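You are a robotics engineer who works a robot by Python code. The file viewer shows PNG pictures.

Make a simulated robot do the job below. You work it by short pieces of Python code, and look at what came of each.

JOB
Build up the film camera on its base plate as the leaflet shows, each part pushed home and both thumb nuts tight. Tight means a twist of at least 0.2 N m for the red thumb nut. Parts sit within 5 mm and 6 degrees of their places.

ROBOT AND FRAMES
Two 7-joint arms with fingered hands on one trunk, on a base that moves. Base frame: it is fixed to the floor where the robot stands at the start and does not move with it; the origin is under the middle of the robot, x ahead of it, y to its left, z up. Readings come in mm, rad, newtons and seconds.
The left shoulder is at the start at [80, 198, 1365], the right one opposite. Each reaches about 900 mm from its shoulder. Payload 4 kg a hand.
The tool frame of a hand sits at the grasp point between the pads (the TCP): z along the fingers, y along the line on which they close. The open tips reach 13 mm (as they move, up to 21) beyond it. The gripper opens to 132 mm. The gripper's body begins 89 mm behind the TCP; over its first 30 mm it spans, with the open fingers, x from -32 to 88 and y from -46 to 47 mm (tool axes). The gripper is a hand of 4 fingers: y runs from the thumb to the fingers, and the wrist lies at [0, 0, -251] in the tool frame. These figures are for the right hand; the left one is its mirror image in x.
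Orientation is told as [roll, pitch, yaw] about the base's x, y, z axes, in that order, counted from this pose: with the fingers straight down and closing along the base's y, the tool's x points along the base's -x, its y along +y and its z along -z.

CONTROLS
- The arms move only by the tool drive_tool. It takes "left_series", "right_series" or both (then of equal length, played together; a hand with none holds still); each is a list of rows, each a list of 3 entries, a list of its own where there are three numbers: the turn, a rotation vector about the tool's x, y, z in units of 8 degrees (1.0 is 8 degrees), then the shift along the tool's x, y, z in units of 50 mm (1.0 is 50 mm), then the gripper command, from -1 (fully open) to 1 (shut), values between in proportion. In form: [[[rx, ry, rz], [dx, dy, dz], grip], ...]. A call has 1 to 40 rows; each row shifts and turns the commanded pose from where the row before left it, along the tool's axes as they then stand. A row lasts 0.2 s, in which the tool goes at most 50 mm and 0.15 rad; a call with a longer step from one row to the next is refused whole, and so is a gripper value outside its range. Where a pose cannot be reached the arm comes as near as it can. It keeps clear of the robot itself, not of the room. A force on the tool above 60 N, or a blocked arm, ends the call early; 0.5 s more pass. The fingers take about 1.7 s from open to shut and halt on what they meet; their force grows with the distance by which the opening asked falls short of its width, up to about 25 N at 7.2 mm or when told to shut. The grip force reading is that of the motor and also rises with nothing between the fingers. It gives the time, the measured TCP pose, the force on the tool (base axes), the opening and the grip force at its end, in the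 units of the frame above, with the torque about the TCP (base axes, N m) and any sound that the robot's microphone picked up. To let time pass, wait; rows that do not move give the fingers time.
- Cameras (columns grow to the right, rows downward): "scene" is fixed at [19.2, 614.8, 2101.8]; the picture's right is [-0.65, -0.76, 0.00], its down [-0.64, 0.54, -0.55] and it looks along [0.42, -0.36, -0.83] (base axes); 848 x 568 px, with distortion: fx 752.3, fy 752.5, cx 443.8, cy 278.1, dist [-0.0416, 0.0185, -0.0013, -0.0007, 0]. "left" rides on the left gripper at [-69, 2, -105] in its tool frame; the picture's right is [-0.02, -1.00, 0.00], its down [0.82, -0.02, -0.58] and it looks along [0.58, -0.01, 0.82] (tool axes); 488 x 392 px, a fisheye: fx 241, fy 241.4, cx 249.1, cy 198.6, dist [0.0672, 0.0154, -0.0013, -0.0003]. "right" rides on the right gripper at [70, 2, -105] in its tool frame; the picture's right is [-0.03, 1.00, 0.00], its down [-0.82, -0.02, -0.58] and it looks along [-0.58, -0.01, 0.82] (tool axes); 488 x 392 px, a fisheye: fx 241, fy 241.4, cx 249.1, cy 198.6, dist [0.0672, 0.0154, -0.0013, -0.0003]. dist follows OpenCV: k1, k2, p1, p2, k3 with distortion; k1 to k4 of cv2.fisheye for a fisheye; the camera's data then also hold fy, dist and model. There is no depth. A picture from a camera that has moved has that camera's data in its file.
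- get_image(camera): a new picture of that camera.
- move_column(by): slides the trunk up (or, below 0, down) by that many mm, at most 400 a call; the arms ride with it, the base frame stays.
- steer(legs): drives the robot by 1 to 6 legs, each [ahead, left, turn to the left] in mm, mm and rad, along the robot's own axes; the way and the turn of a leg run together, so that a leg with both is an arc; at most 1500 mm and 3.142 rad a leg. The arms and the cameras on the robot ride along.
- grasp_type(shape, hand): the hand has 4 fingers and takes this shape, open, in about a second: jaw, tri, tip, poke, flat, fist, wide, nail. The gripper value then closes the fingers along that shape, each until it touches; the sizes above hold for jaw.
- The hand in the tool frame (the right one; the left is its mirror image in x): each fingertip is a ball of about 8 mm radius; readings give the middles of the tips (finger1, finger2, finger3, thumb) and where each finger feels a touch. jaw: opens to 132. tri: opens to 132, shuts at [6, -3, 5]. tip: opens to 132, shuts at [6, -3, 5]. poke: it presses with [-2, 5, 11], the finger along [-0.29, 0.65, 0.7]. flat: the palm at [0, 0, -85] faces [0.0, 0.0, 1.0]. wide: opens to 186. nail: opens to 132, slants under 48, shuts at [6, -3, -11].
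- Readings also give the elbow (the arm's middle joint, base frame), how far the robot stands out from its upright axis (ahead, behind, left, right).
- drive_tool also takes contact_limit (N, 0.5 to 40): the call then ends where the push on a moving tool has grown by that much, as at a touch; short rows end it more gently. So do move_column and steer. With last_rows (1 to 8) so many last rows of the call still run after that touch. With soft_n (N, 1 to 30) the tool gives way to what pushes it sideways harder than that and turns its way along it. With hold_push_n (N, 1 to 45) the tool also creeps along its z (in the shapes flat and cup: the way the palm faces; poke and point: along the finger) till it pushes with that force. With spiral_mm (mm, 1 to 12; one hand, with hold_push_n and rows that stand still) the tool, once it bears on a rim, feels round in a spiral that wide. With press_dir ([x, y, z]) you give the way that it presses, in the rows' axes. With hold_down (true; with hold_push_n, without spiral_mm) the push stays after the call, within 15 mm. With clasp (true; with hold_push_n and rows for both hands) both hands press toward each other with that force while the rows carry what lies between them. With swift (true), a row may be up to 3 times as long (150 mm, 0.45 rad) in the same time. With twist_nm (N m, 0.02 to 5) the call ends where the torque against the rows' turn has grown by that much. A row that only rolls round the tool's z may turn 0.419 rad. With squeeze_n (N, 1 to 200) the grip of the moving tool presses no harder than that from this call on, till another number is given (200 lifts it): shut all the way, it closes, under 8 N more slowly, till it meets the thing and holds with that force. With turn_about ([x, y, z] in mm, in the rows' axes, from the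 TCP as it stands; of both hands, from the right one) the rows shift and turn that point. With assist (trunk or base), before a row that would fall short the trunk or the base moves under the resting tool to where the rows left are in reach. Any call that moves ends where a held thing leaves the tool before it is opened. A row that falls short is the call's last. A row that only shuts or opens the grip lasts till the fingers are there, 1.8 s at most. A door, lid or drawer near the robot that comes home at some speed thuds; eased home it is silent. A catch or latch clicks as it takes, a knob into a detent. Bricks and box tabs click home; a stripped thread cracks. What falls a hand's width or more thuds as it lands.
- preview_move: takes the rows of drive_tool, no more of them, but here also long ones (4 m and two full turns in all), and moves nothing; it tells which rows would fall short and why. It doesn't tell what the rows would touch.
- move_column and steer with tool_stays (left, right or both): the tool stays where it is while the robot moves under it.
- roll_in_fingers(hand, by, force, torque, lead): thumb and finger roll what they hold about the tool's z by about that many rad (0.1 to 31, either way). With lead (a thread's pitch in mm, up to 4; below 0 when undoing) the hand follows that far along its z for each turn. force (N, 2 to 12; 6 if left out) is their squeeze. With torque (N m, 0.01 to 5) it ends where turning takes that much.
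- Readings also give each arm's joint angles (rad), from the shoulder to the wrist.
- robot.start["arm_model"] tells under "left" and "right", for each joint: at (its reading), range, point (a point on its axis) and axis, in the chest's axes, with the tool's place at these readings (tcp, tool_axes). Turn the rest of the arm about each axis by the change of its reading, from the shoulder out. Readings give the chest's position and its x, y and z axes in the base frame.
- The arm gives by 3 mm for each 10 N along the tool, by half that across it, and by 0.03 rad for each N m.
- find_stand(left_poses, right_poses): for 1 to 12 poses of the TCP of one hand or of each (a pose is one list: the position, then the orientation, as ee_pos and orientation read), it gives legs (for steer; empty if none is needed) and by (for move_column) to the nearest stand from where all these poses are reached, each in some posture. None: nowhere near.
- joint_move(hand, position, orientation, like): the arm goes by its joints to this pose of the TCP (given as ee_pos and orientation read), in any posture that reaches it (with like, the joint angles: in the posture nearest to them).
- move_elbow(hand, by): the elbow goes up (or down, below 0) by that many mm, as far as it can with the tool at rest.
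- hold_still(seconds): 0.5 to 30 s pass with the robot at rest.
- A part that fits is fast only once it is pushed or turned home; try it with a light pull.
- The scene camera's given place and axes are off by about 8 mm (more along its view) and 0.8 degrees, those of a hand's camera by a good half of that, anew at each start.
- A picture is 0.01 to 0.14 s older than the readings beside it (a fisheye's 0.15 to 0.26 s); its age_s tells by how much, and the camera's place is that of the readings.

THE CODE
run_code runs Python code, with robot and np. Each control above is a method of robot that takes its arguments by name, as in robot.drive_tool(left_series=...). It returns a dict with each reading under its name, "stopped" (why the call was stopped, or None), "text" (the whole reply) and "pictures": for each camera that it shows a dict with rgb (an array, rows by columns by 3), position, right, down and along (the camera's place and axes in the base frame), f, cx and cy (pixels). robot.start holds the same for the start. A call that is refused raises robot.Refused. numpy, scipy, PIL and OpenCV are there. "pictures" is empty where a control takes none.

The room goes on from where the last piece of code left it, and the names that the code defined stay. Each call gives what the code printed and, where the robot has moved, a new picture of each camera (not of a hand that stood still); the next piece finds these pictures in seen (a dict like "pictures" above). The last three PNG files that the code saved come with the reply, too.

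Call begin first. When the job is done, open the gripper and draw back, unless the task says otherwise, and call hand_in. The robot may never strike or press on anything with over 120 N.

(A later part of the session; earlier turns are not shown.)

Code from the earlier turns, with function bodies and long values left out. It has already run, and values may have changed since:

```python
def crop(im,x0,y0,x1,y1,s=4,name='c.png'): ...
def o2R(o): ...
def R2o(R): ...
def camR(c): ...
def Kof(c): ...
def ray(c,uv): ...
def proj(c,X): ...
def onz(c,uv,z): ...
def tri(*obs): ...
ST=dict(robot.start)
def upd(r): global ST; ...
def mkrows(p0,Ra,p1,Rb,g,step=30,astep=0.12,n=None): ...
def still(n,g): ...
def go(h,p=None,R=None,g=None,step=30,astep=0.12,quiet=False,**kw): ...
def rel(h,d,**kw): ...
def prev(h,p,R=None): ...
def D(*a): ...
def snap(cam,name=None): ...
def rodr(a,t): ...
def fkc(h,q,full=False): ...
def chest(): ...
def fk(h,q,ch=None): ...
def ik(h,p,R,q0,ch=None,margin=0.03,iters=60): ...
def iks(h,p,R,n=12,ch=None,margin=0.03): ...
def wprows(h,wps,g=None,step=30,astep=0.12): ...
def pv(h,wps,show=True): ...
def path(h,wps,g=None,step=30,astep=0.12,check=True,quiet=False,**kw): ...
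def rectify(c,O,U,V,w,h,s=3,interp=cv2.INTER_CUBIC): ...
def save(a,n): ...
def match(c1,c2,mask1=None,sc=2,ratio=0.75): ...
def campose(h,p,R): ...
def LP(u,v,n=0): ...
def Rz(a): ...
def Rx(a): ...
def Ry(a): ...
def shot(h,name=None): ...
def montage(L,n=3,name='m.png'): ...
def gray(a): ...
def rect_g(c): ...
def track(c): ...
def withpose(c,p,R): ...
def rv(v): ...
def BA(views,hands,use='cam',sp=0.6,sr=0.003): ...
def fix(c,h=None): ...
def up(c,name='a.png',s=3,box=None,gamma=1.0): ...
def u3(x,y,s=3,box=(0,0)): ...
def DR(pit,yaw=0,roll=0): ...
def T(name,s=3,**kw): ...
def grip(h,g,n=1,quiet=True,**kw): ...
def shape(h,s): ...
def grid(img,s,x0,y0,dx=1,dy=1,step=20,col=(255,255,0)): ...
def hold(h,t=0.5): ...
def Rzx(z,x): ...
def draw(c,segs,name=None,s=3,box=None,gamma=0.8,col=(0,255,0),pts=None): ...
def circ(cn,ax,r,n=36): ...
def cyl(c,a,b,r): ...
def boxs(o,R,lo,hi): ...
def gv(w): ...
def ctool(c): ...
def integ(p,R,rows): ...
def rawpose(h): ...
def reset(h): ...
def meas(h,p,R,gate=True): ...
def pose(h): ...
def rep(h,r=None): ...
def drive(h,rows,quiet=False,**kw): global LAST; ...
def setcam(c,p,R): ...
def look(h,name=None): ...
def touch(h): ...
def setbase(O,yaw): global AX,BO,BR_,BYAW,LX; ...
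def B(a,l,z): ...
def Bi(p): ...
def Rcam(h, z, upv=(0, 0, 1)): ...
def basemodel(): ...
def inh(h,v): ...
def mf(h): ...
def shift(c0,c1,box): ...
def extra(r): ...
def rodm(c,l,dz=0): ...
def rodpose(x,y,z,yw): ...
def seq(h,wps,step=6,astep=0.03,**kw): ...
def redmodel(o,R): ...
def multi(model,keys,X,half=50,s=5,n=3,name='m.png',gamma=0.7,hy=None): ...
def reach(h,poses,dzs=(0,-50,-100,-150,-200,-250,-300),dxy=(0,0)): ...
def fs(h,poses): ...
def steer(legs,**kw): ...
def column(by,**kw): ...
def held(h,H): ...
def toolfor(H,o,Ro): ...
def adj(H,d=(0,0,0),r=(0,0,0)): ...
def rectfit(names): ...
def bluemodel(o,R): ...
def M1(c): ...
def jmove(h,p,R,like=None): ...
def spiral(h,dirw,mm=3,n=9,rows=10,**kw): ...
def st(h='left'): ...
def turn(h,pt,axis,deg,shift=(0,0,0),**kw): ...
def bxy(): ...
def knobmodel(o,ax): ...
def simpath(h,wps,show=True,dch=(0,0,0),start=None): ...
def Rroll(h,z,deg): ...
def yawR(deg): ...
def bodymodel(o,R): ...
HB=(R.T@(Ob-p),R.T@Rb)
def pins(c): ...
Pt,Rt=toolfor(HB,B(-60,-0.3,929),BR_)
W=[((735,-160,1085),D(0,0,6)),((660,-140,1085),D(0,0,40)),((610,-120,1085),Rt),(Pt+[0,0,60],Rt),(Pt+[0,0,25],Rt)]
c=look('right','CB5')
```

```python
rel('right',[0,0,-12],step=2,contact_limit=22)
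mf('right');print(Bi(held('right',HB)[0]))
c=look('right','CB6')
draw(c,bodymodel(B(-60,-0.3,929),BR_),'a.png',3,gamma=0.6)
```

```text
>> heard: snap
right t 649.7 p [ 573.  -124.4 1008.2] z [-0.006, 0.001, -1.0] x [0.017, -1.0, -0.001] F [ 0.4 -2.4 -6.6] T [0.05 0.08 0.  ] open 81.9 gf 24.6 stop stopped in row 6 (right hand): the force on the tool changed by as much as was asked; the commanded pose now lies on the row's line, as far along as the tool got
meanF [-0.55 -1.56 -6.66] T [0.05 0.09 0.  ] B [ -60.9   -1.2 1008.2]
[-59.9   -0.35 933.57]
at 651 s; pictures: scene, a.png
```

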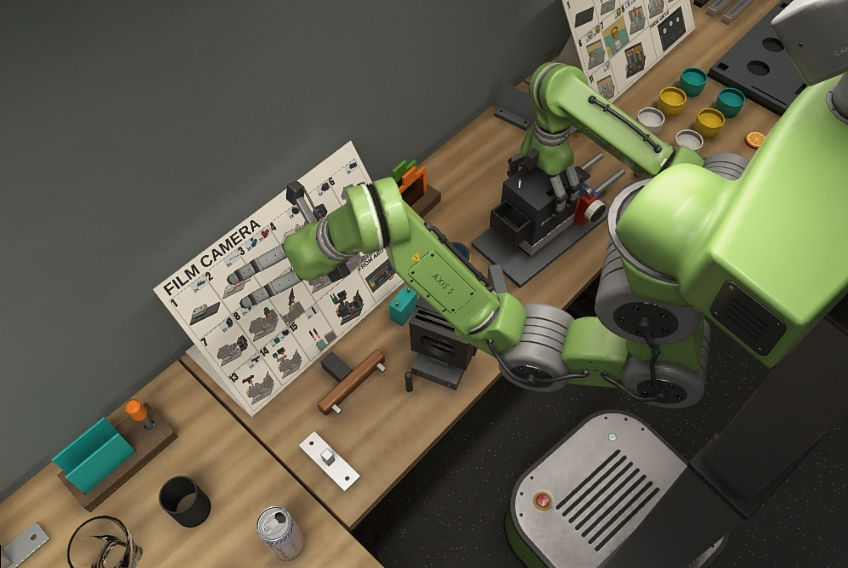

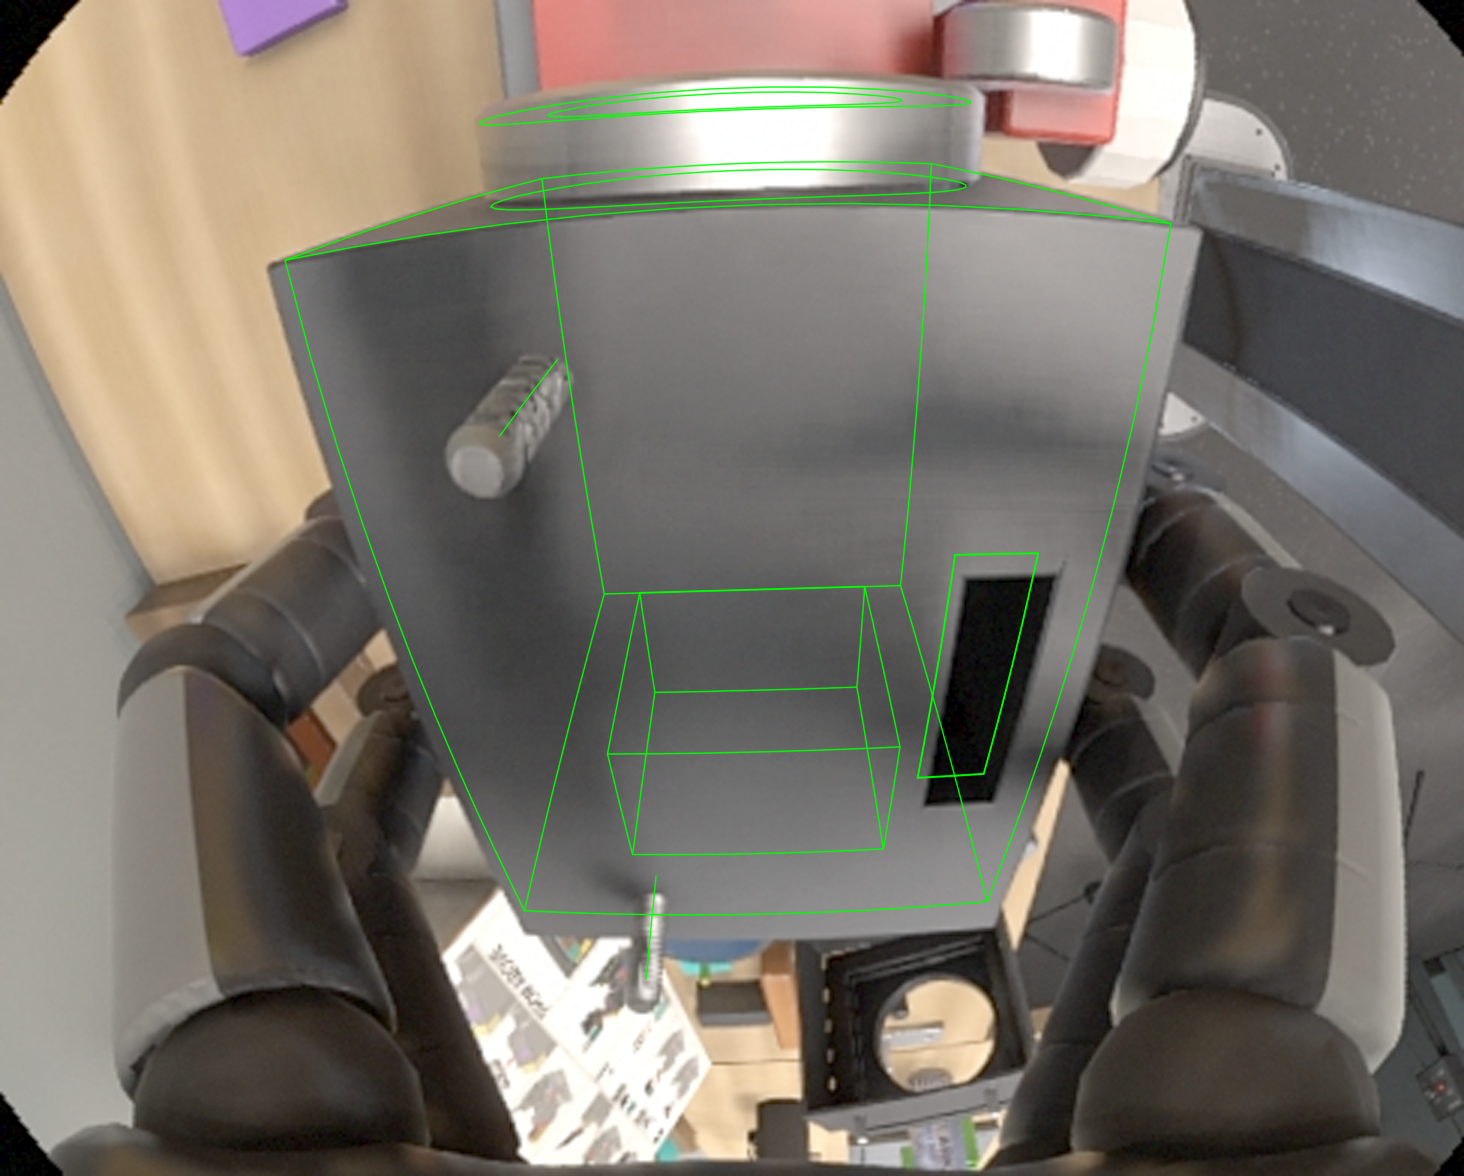

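```python
for i in range(5):
    rel('right',[0,0,-2.5],step=1.5,quiet=True)
    F=mf('right');print('   ',Bi(held('right',HB)[0]),ST['stopped'])
    if F[2]>8: break
c=look('right','CB6')
draw(c,bodymodel(*held('right',HB)),'a.png',3,gamma=0.6)
s=look('scene');multi(bodymodel(*held('right',HB))+basemodel(),[s],B(-60,0,950),half=60,s=8,n=1,name='m.png',gamma=0.6)
```

```text
meanF [ 0.43 -2.48 -1.27] T [ 0.07  0.13 -0.02] B [ -60.9   -1.2 1007.4]
    [-59.89  -0.28 932.77] None
meanF [-0.27 -2.52  5.62] T [ 0.03  0.18 -0.01] B [ -60.9   -1.2 1007. ]
    [-59.89  -0.22 932.31] None
meanF [-0.74 -2.97  9.2 ] T [0.02 0.21 0.  ] B [ -60.9   -1.1 1006.8]
    [-59.96  -0.13 932.14] None
at 654 s; pictures: scene, a.png, m.png
```

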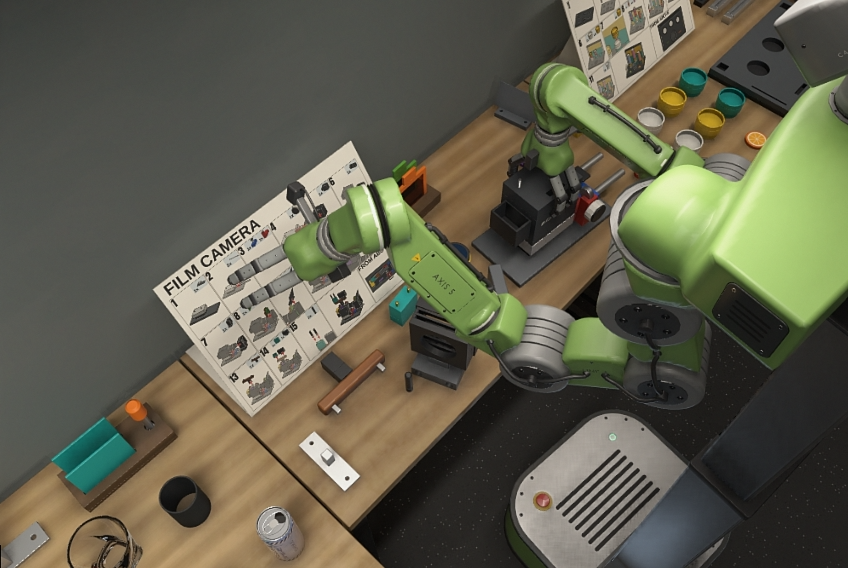

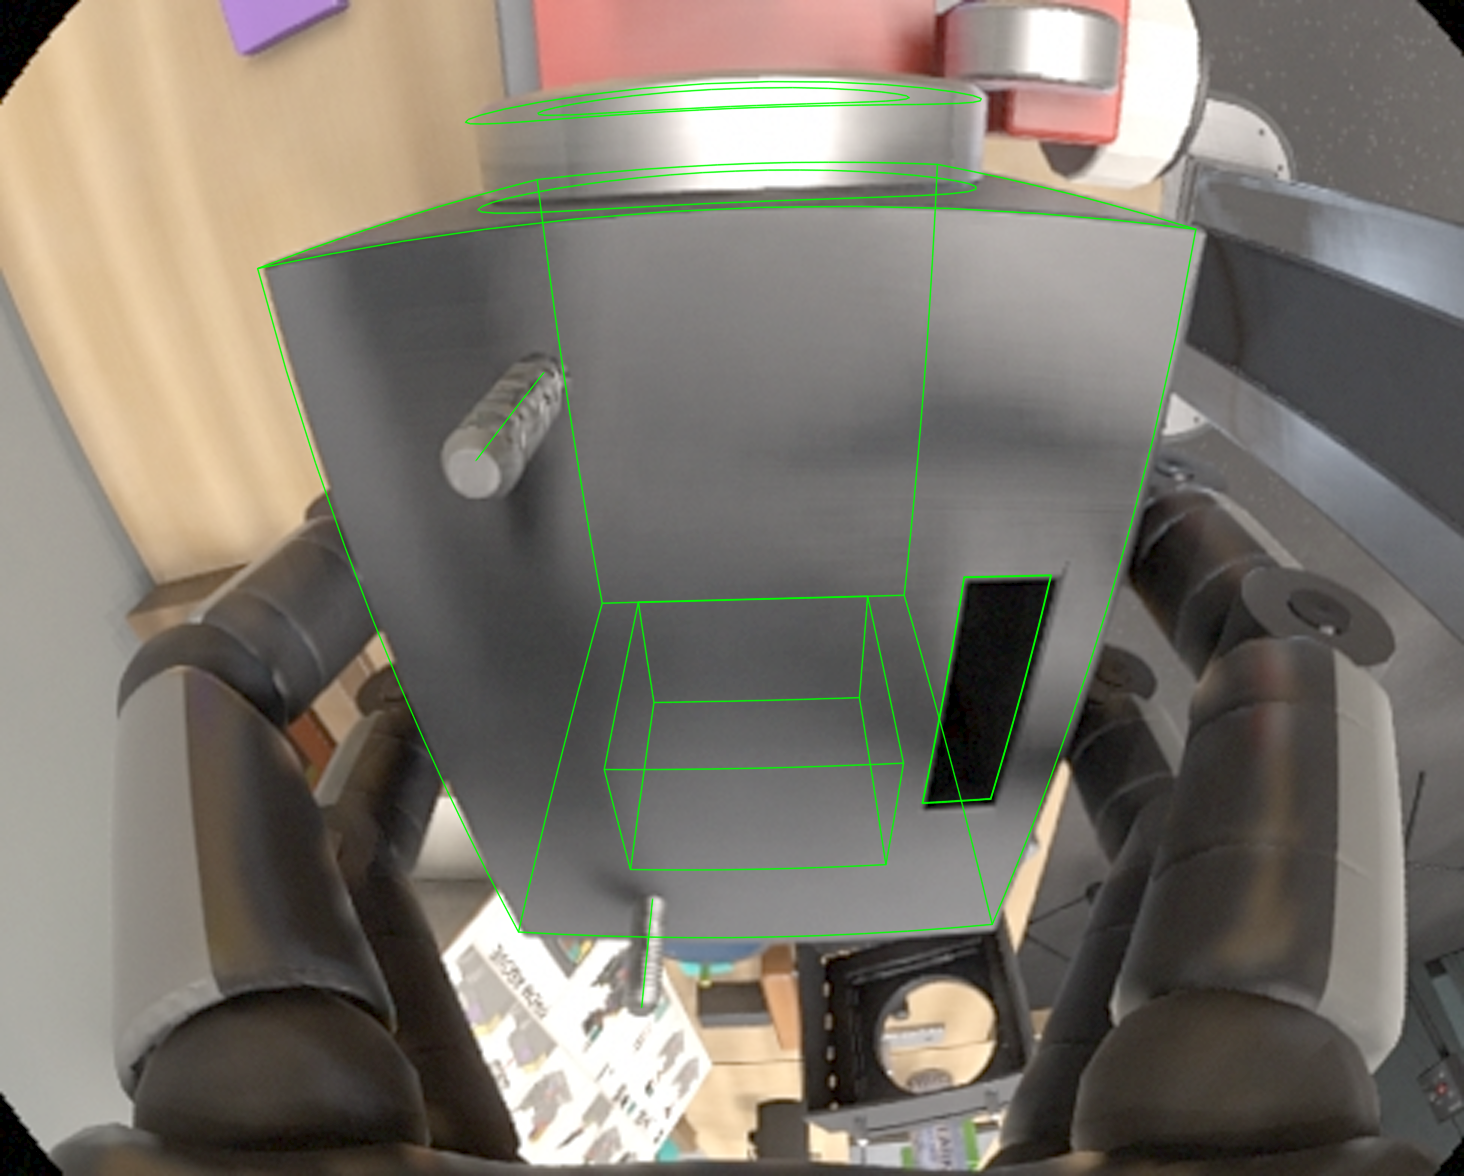

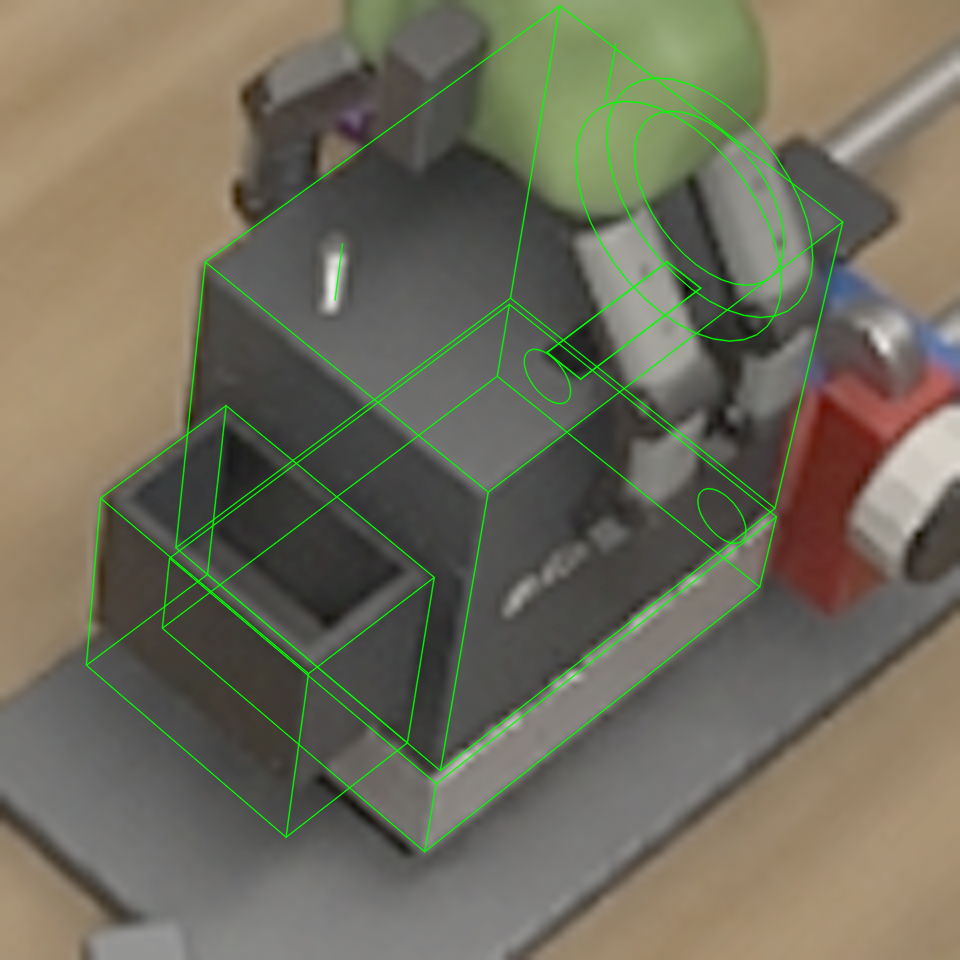

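```python
for i in range(5):
    rel('right',[0,0,2.5],step=1.5,quiet=True)
    F=mf('right');print('   ',Bi(held('right',HB)[0]),ST['stopped'])
    if F[2]<-14 or held('right',HB)[0][2]>935: break
```

```text
meanF [-0.65 -2.41  5.89] T [0.01 0.16 0.03] B [ -60.8   -1.1 1008.6]
    [-59.8   -0.17 933.93] None
meanF [ 0.99 -2.29  1.73] T [0.03 0.12 0.02] B [ -60.9   -1.1 1009.2]
    [-59.85  -0.23 934.5 ] None
meanF [ 1.46 -1.58 -6.2 ] T [0.04 0.07 0.03] B [ -60.9   -1.3 1008.9]
    [-59.82  -0.35 934.25] None
meanF [  0.78  -1.13 -12.27] T [ 0.05  0.11 -0.01] B [ -60.9   -1.3 1009.4]
    [-59.95  -0.49 934.75] None
meanF [ -0.21  -1.07 -18.53] T [ 0.08  0.1  -0.02] B [ -60.9   -1.2 1009.6]
    [-59.97  -0.51 934.97] None
at 660 s; pictures: scene
```

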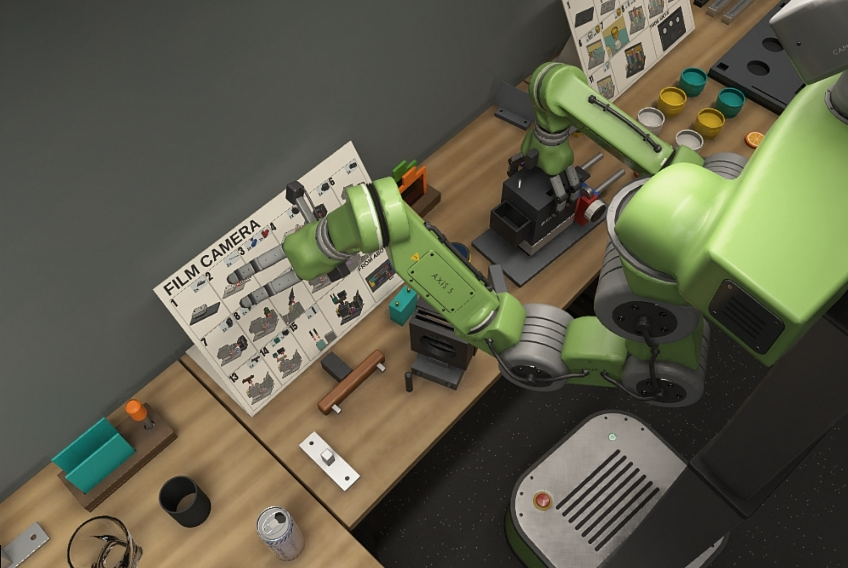

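```python
rel('right',[0,0,-6],step=2);mf('right')
grip('right',-1);grip('right',-1,1)
go('right',Pt+[0,0,95],Rt,step=20)
c=look('right','CB7')
s=look('scene','S5')
Obi=B(-60,-0.3,933)
multi(bodymodel(Obi,BR_)+basemodel(),[c,s],B(-40,0,980),half=90,s=4,n=2,name='m.png',gamma=0.6)
multi([],[s],B(-60,-45,930),half=40,s=12,n=1,name='b.png',gamma=0.6)
print(ST['chest position'])
```

```text
right t 660.6 p [ 573.  -124.4 1008. ] z [-0.003, 0.004, -1.0] x [0.016, -1.0, -0.004] F [-0.9 -2.  -9.7] T [0.03 0.22 0.04] open 81.9 gf 25.2 stop None
meanF [-2.39 -2.3  -8.96] T [ 0.05  0.18 -0.01] B [ -60.9   -1.2 1008. ]
right t 664.8 p [ 572.9 -124.6 1098.7] z [-0.002, 0.001, -1.0] x [0.017, -1.0, -0.001] F [ 0.2  0.3 -0.3] T [-0.01  0.    0.02] open 131.3 gf 0.0 stop None
[119.5, -59.3, 1403.4]
at 665 s; pictures: scene, right, m.png, b.png
```

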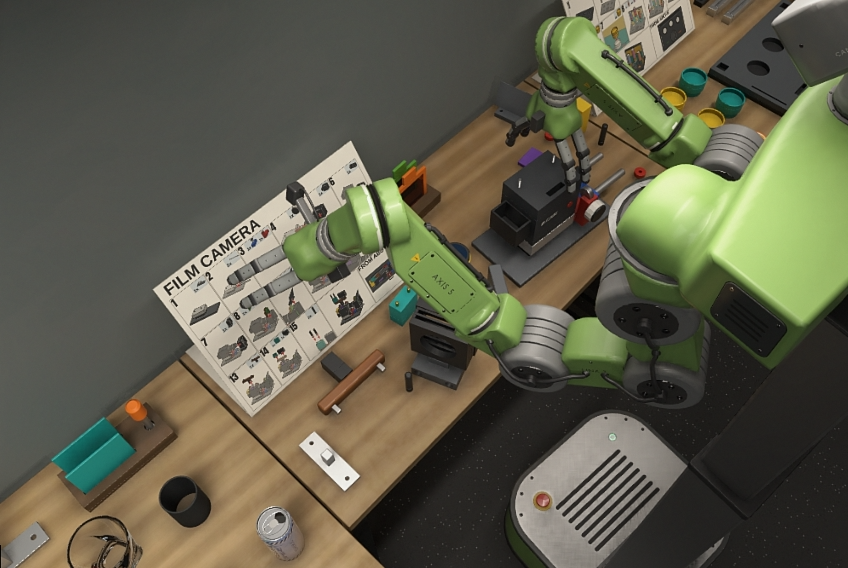

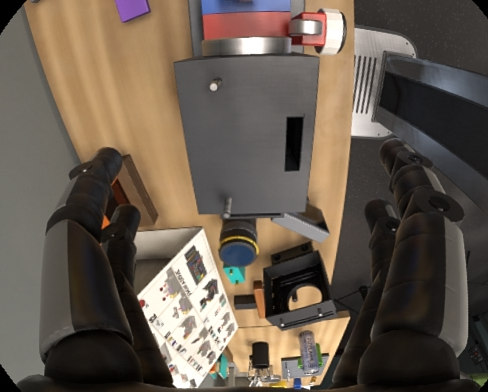

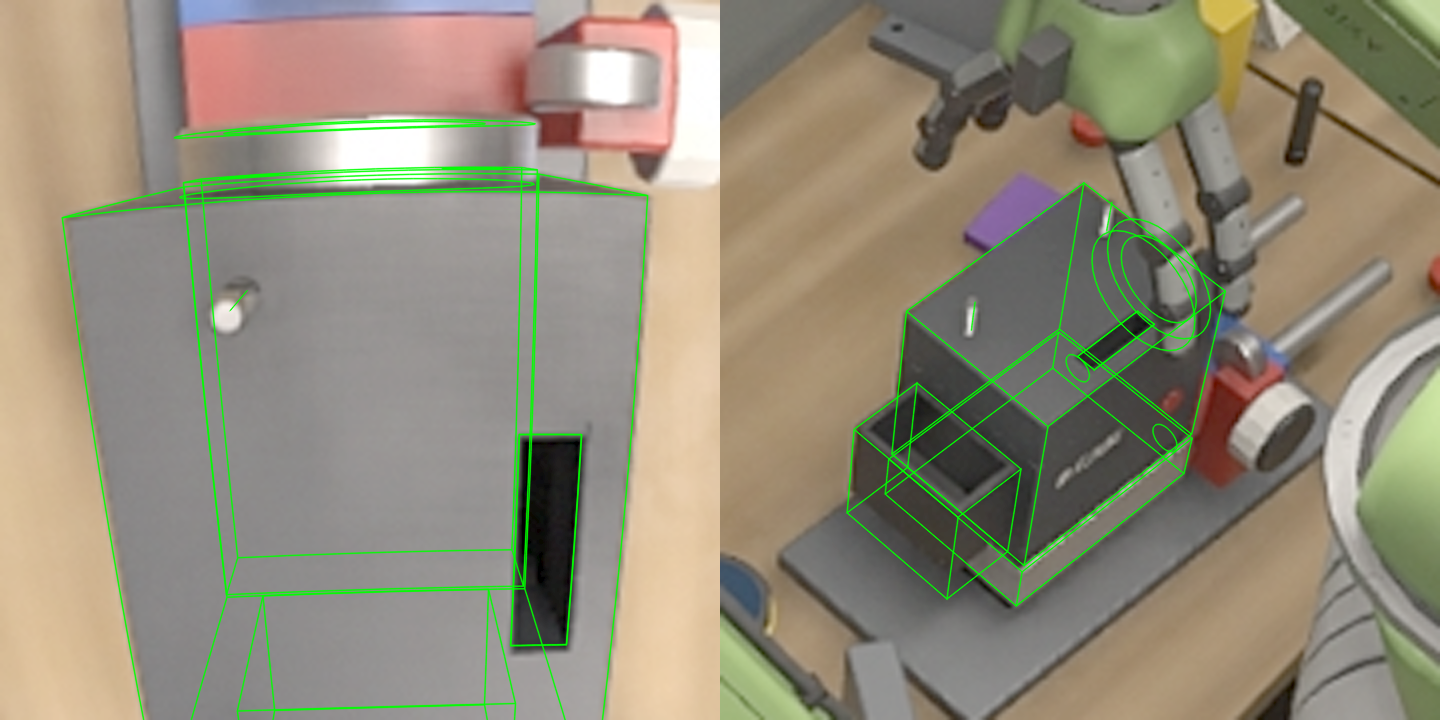

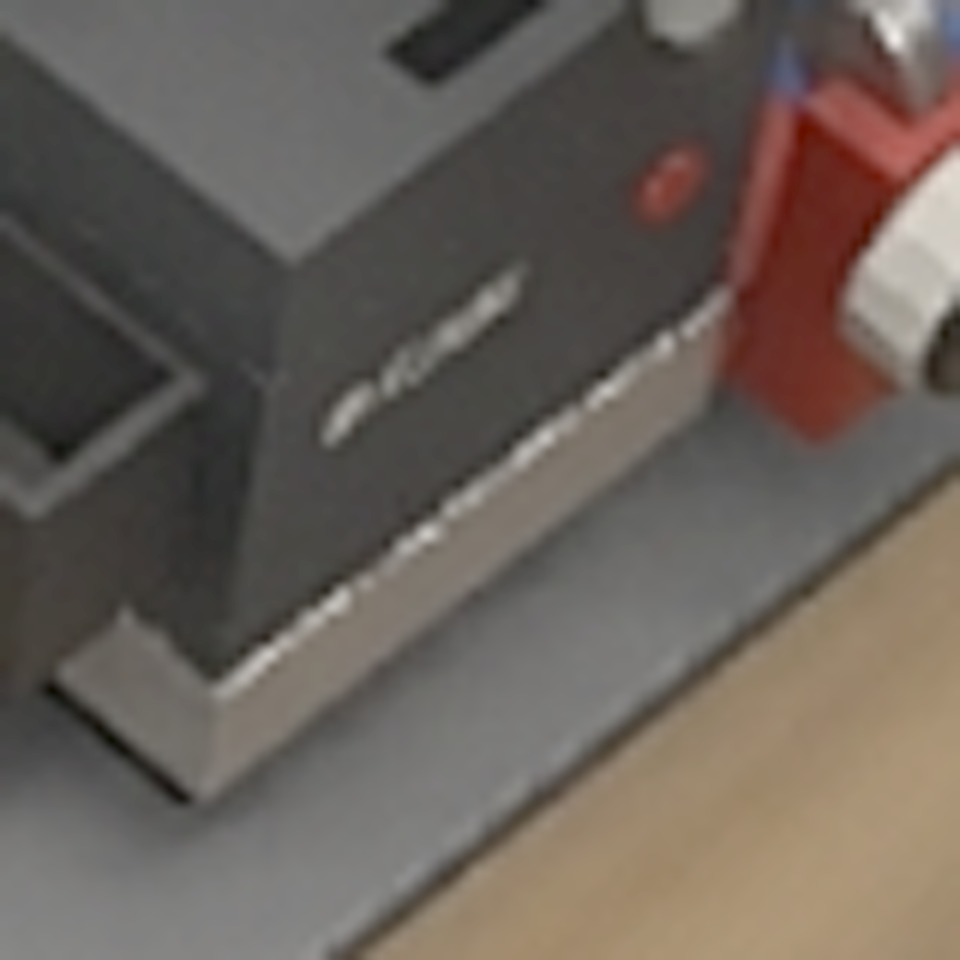

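```python
steer([[-180,0,0]])
Rv=Rzx([0.766,0,-0.643],[-0.643,0,-0.766])
W=[((420,-130,1060),D(0,0,0)),((430,-110,980),Rzx([0.5,0,-0.866],[-0.866,0,-0.5])),((440,-100,918),Rv)]
simpath('right',W);print(pv('right',W))
```

```text
base [-74.1, -58.6, -0.009] chest [-71.7, -59.1, 1402.5] stop None
left t 667.4 p [ 423.6  388.5 1206.1] z [0.563, 0.308, -0.767] x [-0.821, 0.099, -0.562] F [ 0.1  0.2 -0.5] T [ 0.03 -0.02  0.  ] open 130.6 gf 0.1 stop None
right t 667.4 p [ 385.1 -124.  1098.8] z [-0.001, -0.0, -1.0] x [0.016, -1.0, 0.0] F [ 0.2 -0.4  0.4] T [-0.03  0.01 -0.05] open 131.3 gf 0.0 stop None
q [-0.3  -0.23  1.62  0.51  0.95 -2.45 -0.32] err 3.5 min6 2.45 j3rel [  41. -210. -163.] j4 [ 133. -218. 1245.] wrist [ 420. -130. 1311.]
q [-0.47 -0.62  1.25  1.21  0.26 -1.63 -0.63] err 0.0 min6 1.63 j3rel [ -11. -242. -136.] j4 [  32. -245. 1151.] wrist [ 304. -110. 1198.]
q [-0.58 -0.63  0.91  1.28 -0.3  -1.02 -0.5 ] err 0.0 min6 1.02 j3rel [  -5. -252. -136.] j4 [  -8. -267. 1116.] wrist [ 248. -100. 1080.]
preview 18 ['every row is in reach']
True
at 667 s; pictures: scene, right, left
```

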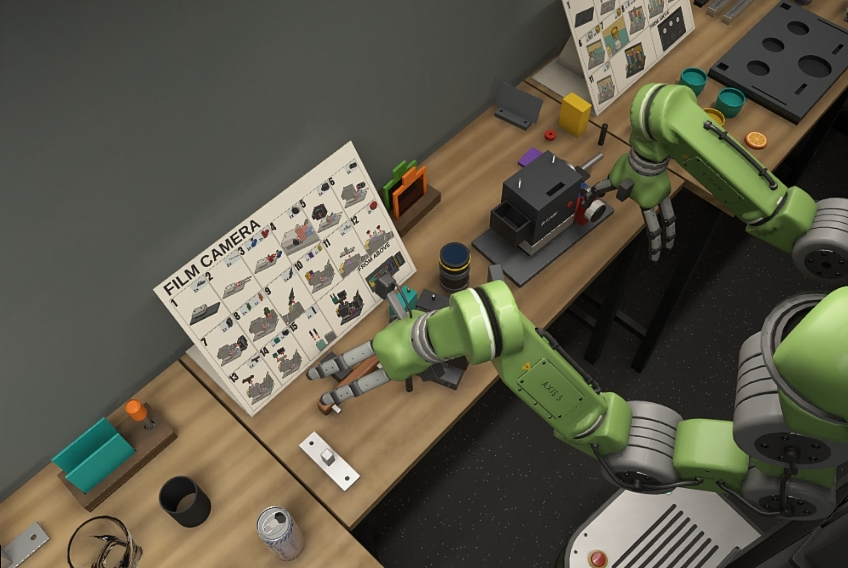

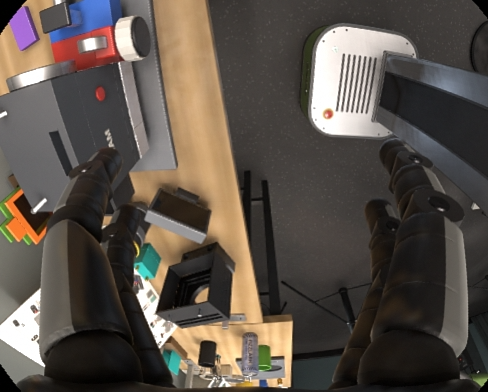

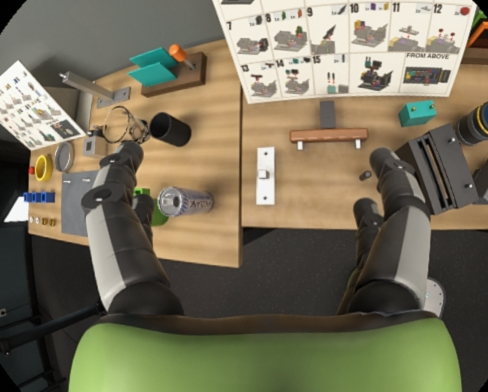

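```python
W[0]=((405,-125,1065),D(0,0,0))
path('right',W,step=25)
c=look('right','GAP')
multi(bodymodel(Obi,BR_)+basemodel(),[c],B(-60,-45,931),half=110,hy=60,s=6,n=1,name='m.png',gamma=0.6)
multi([],[c],B(-60,-45,931),half=110,hy=60,s=6,n=1,name='b.png',gamma=0.6)
print(c['position'])
```

```text
right t 672.5 p [441.3 -99.4 918.2] z [0.766, -0.001, -0.643] x [-0.643, 0.001, -0.766] F [0.  0.3 0.2] T [0.01 0.01 0.  ] open 131.3 gf 0.0 stop None
[323.2  -96.99 930.1 ]
at 673 s; pictures: scene, right, m.png, b.png
```

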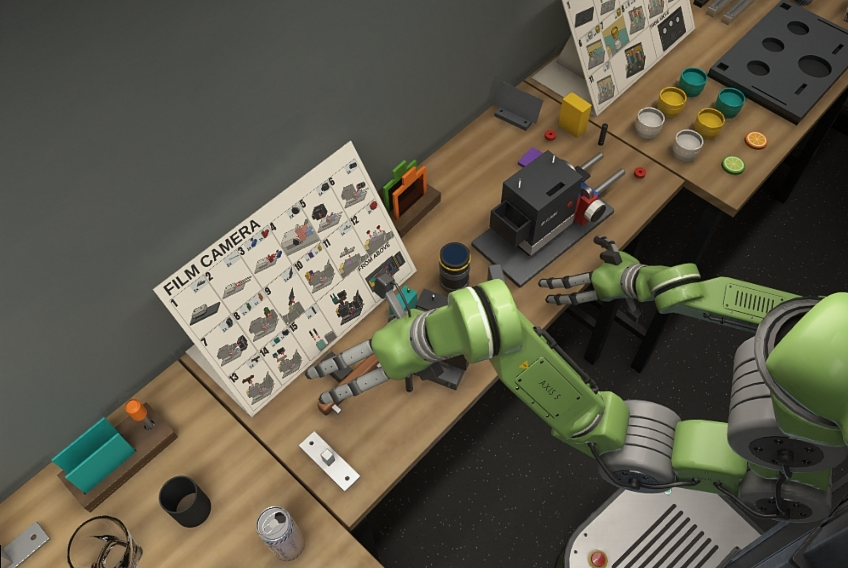

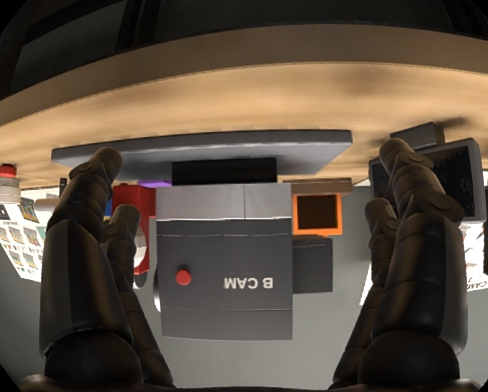

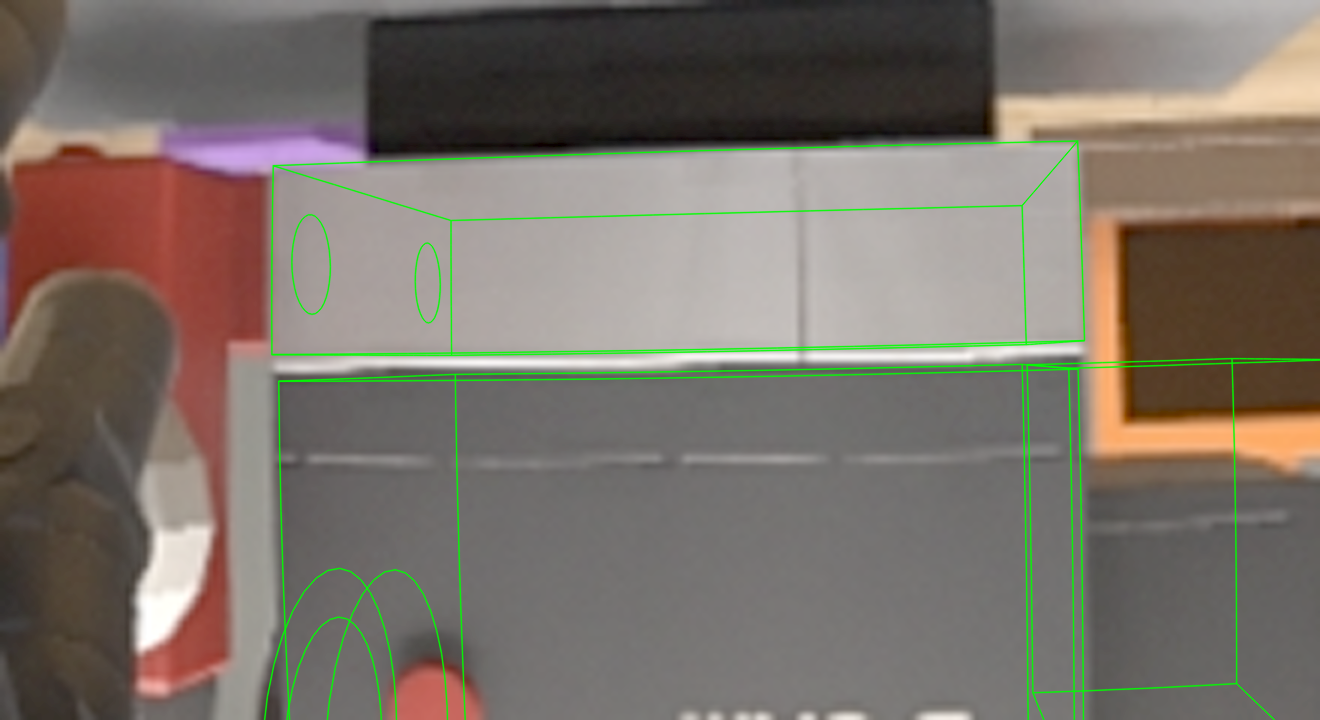

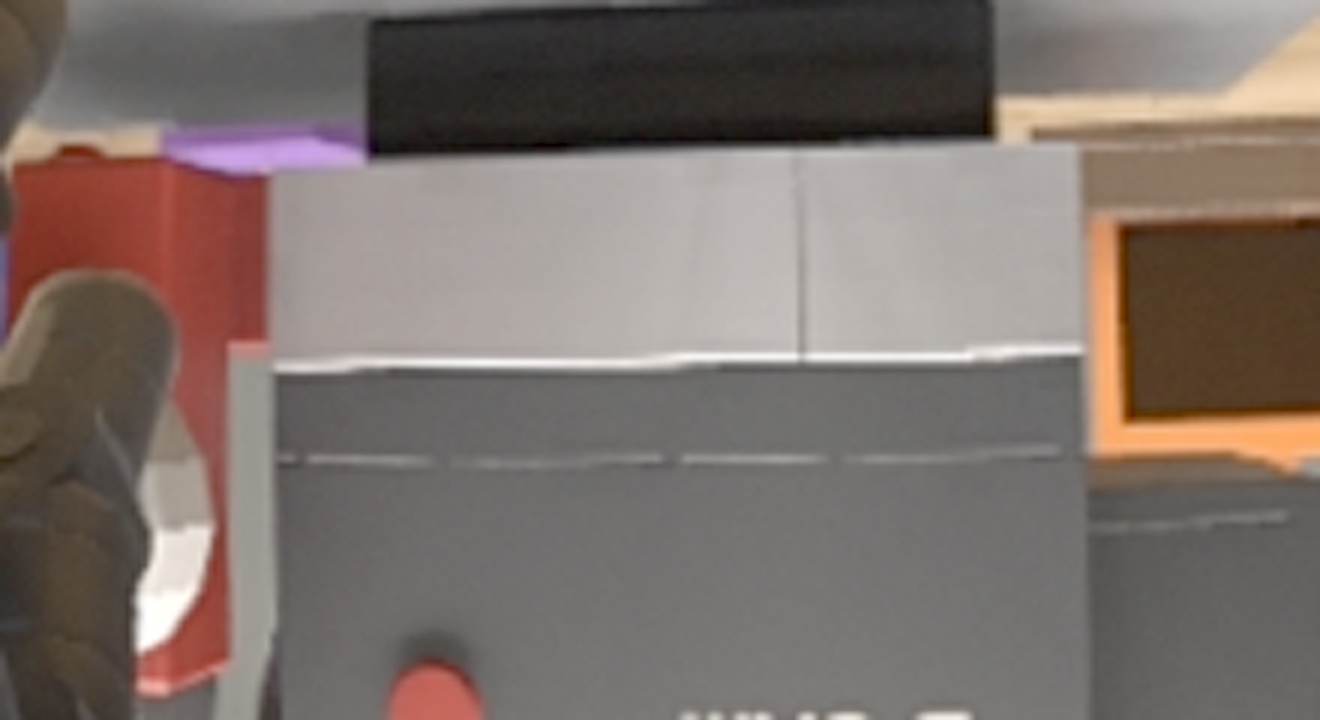

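```python
W=[((420,-100,985),Rzx([0.5,0,-0.866],[-0.866,0,-0.5])),((420,-70,1065),D(0,-10,0)),((440,10,1090),D(0,-10,0))]
simpath('right',W)
path('right',W,step=30)
steer([[135,60,0]])
go('right',(575,74,1060),D(0,0,0))
c=look('right','LN1');up(c,'a.png',3,gamma=0.6)
```

```text
q [-0.51 -0.59  1.18  1.34  0.3  -1.76 -0.55] err 0.0 min6 1.41 j3rel [  -5. -244. -139.] j4 [  33. -245. 1131.] wrist [ 294. -100. 1203.]
q [-0.48 -0.27  1.49  0.83  0.84 -2.42 -0.2 ] err 0.0 min6 2.11 j3rel [  38. -219. -162.] j4 [ 120. -201. 1205.] wrist [ 376.  -70. 1312.]
q [-0.61  0.06  1.37  0.59  0.81 -2.4  -0.09] err 0.0 min6 2.40 j3rel [  86. -192. -167.] j4 [ 158. -155. 1235.] wrist [ 396.   10. 1337.]
right t 675.4 p [ 440.3    9.6 1090.1] z [0.173, -0.001, -0.985] x [-0.985, -0.001, -0.173] F [-0.8 -0.1  0.7] T [-0.01 -0.01 -0.02] open 131.3 gf 0.1 stop None
base [65.3, -1.0, -0.011] chest [71.3, 0.9, 1397.4] stop None
left t 677.5 p [ 564.5  448.8 1204.3] z [0.561, 0.304, -0.77] x [-0.823, 0.103, -0.559] F [ 0.1  0.8 -0.6] T [0.01 0.02 0.01] open 130.6 gf 0.0 stop None
right t 677.5 p [ 579.1   68.6 1089. ] z [0.173, 0.0, -0.985] x [-0.985, 0.0, -0.173] F [-0.5  0.3 -0.1] T [ 0.02 -0.01 -0.03] open 131.3 gf 0.0 stop None
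right t 678.3 p [ 574.2   73.5 1061. ] z [-0.001, -0.002, -1.0] x [-1.0, 0.001, 0.001] F [ 0.1 -0.1  0. ] T [-0.01 -0.01 -0.02] open 131.3 gf 0.0 stop None
at 679 s; pictures: scene, right, left, a.png
```

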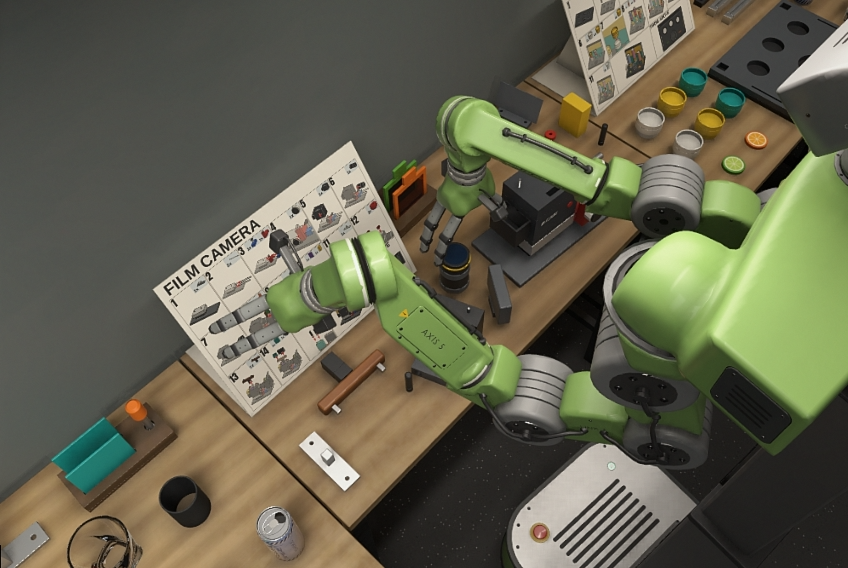

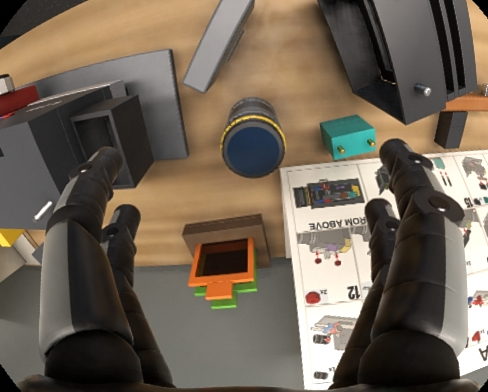

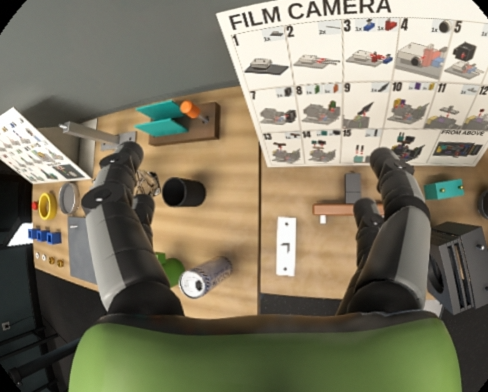

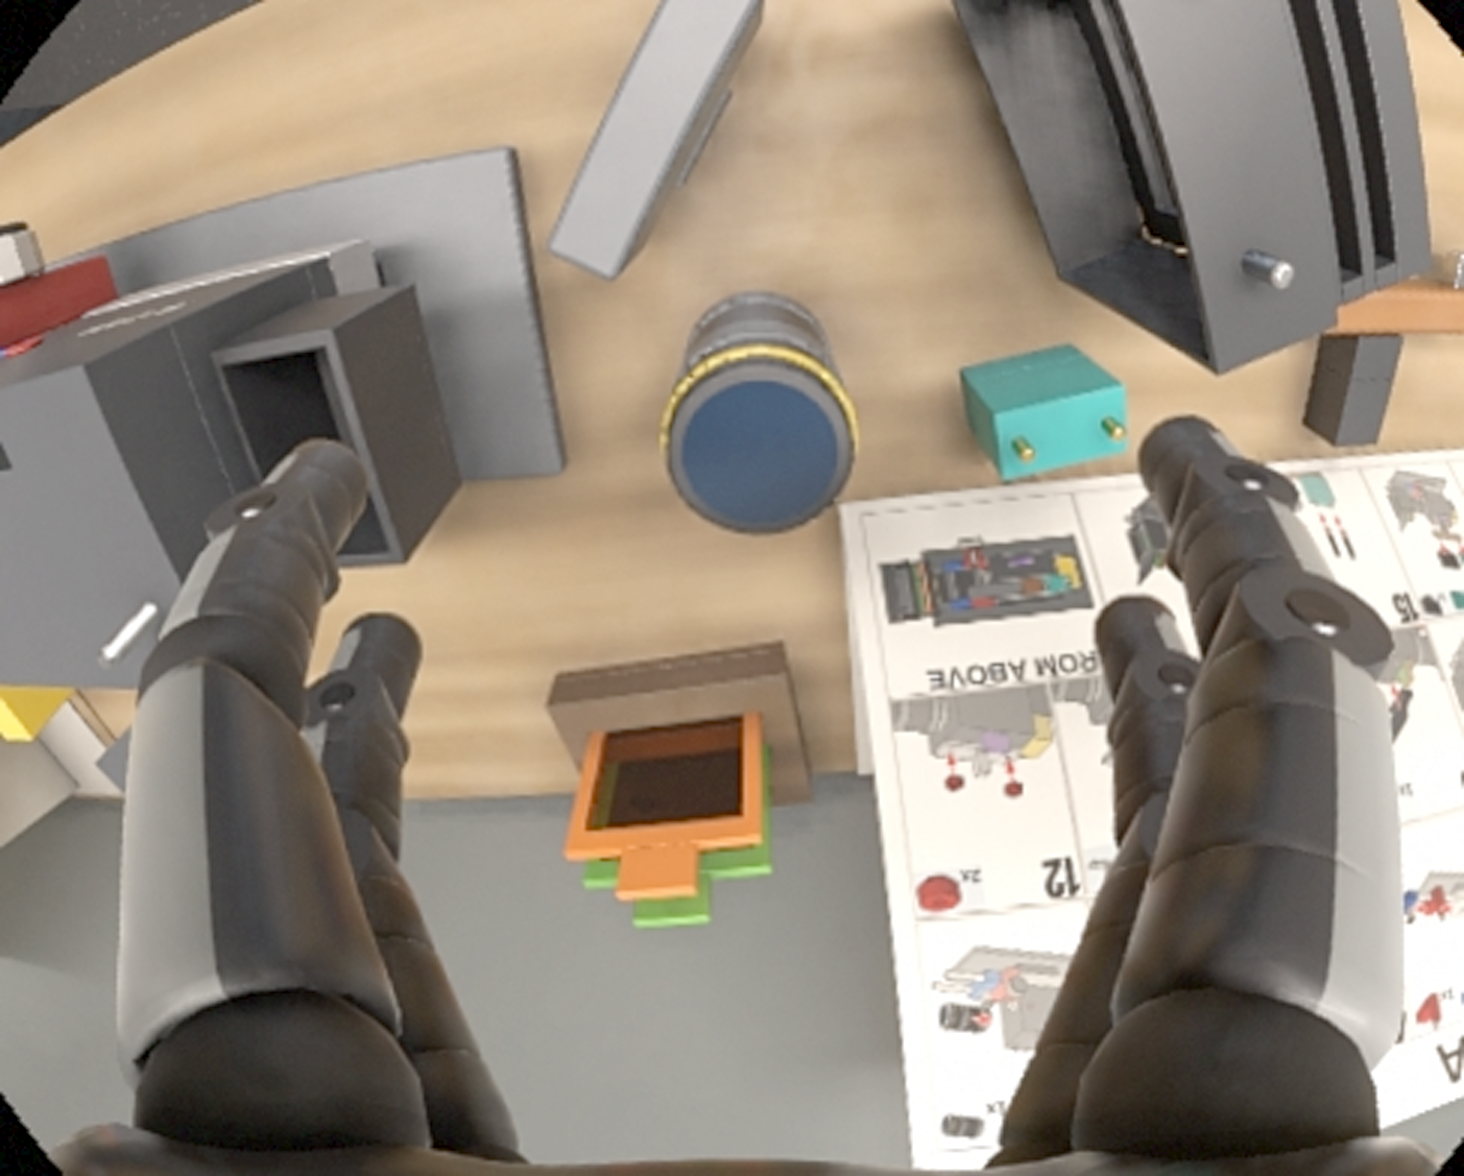

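```python
def lensmodel(o,ax):
    ax=np.array(ax,float)
    return lambda c:[circ(o+ax*h,ax,r) for h,r in LPROF]+cyl(c,o+ax*LPROF[1][0],o+ax*LPROF[-1][0],LPROF[-1][1])[2:]
LPROF=[(0,22),(12,28),(50,28),(65,28),(90,29),(102,28)]
Ol=np.array([594.5,73.7,862.])
ks=['LN1','K3','CB7','H1','S5','SL1']
multi(lensmodel(Ol,[0,0,1]),ks,Ol+[0,0,55],half=55,s=5,n=3,gamma=0.6)
multi([],ks,Ol+[0,0,55],half=55,s=5,n=3,gamma=0.5,name='b.png')
```

```text
at 679 s; pictures: m.png, b.png
```

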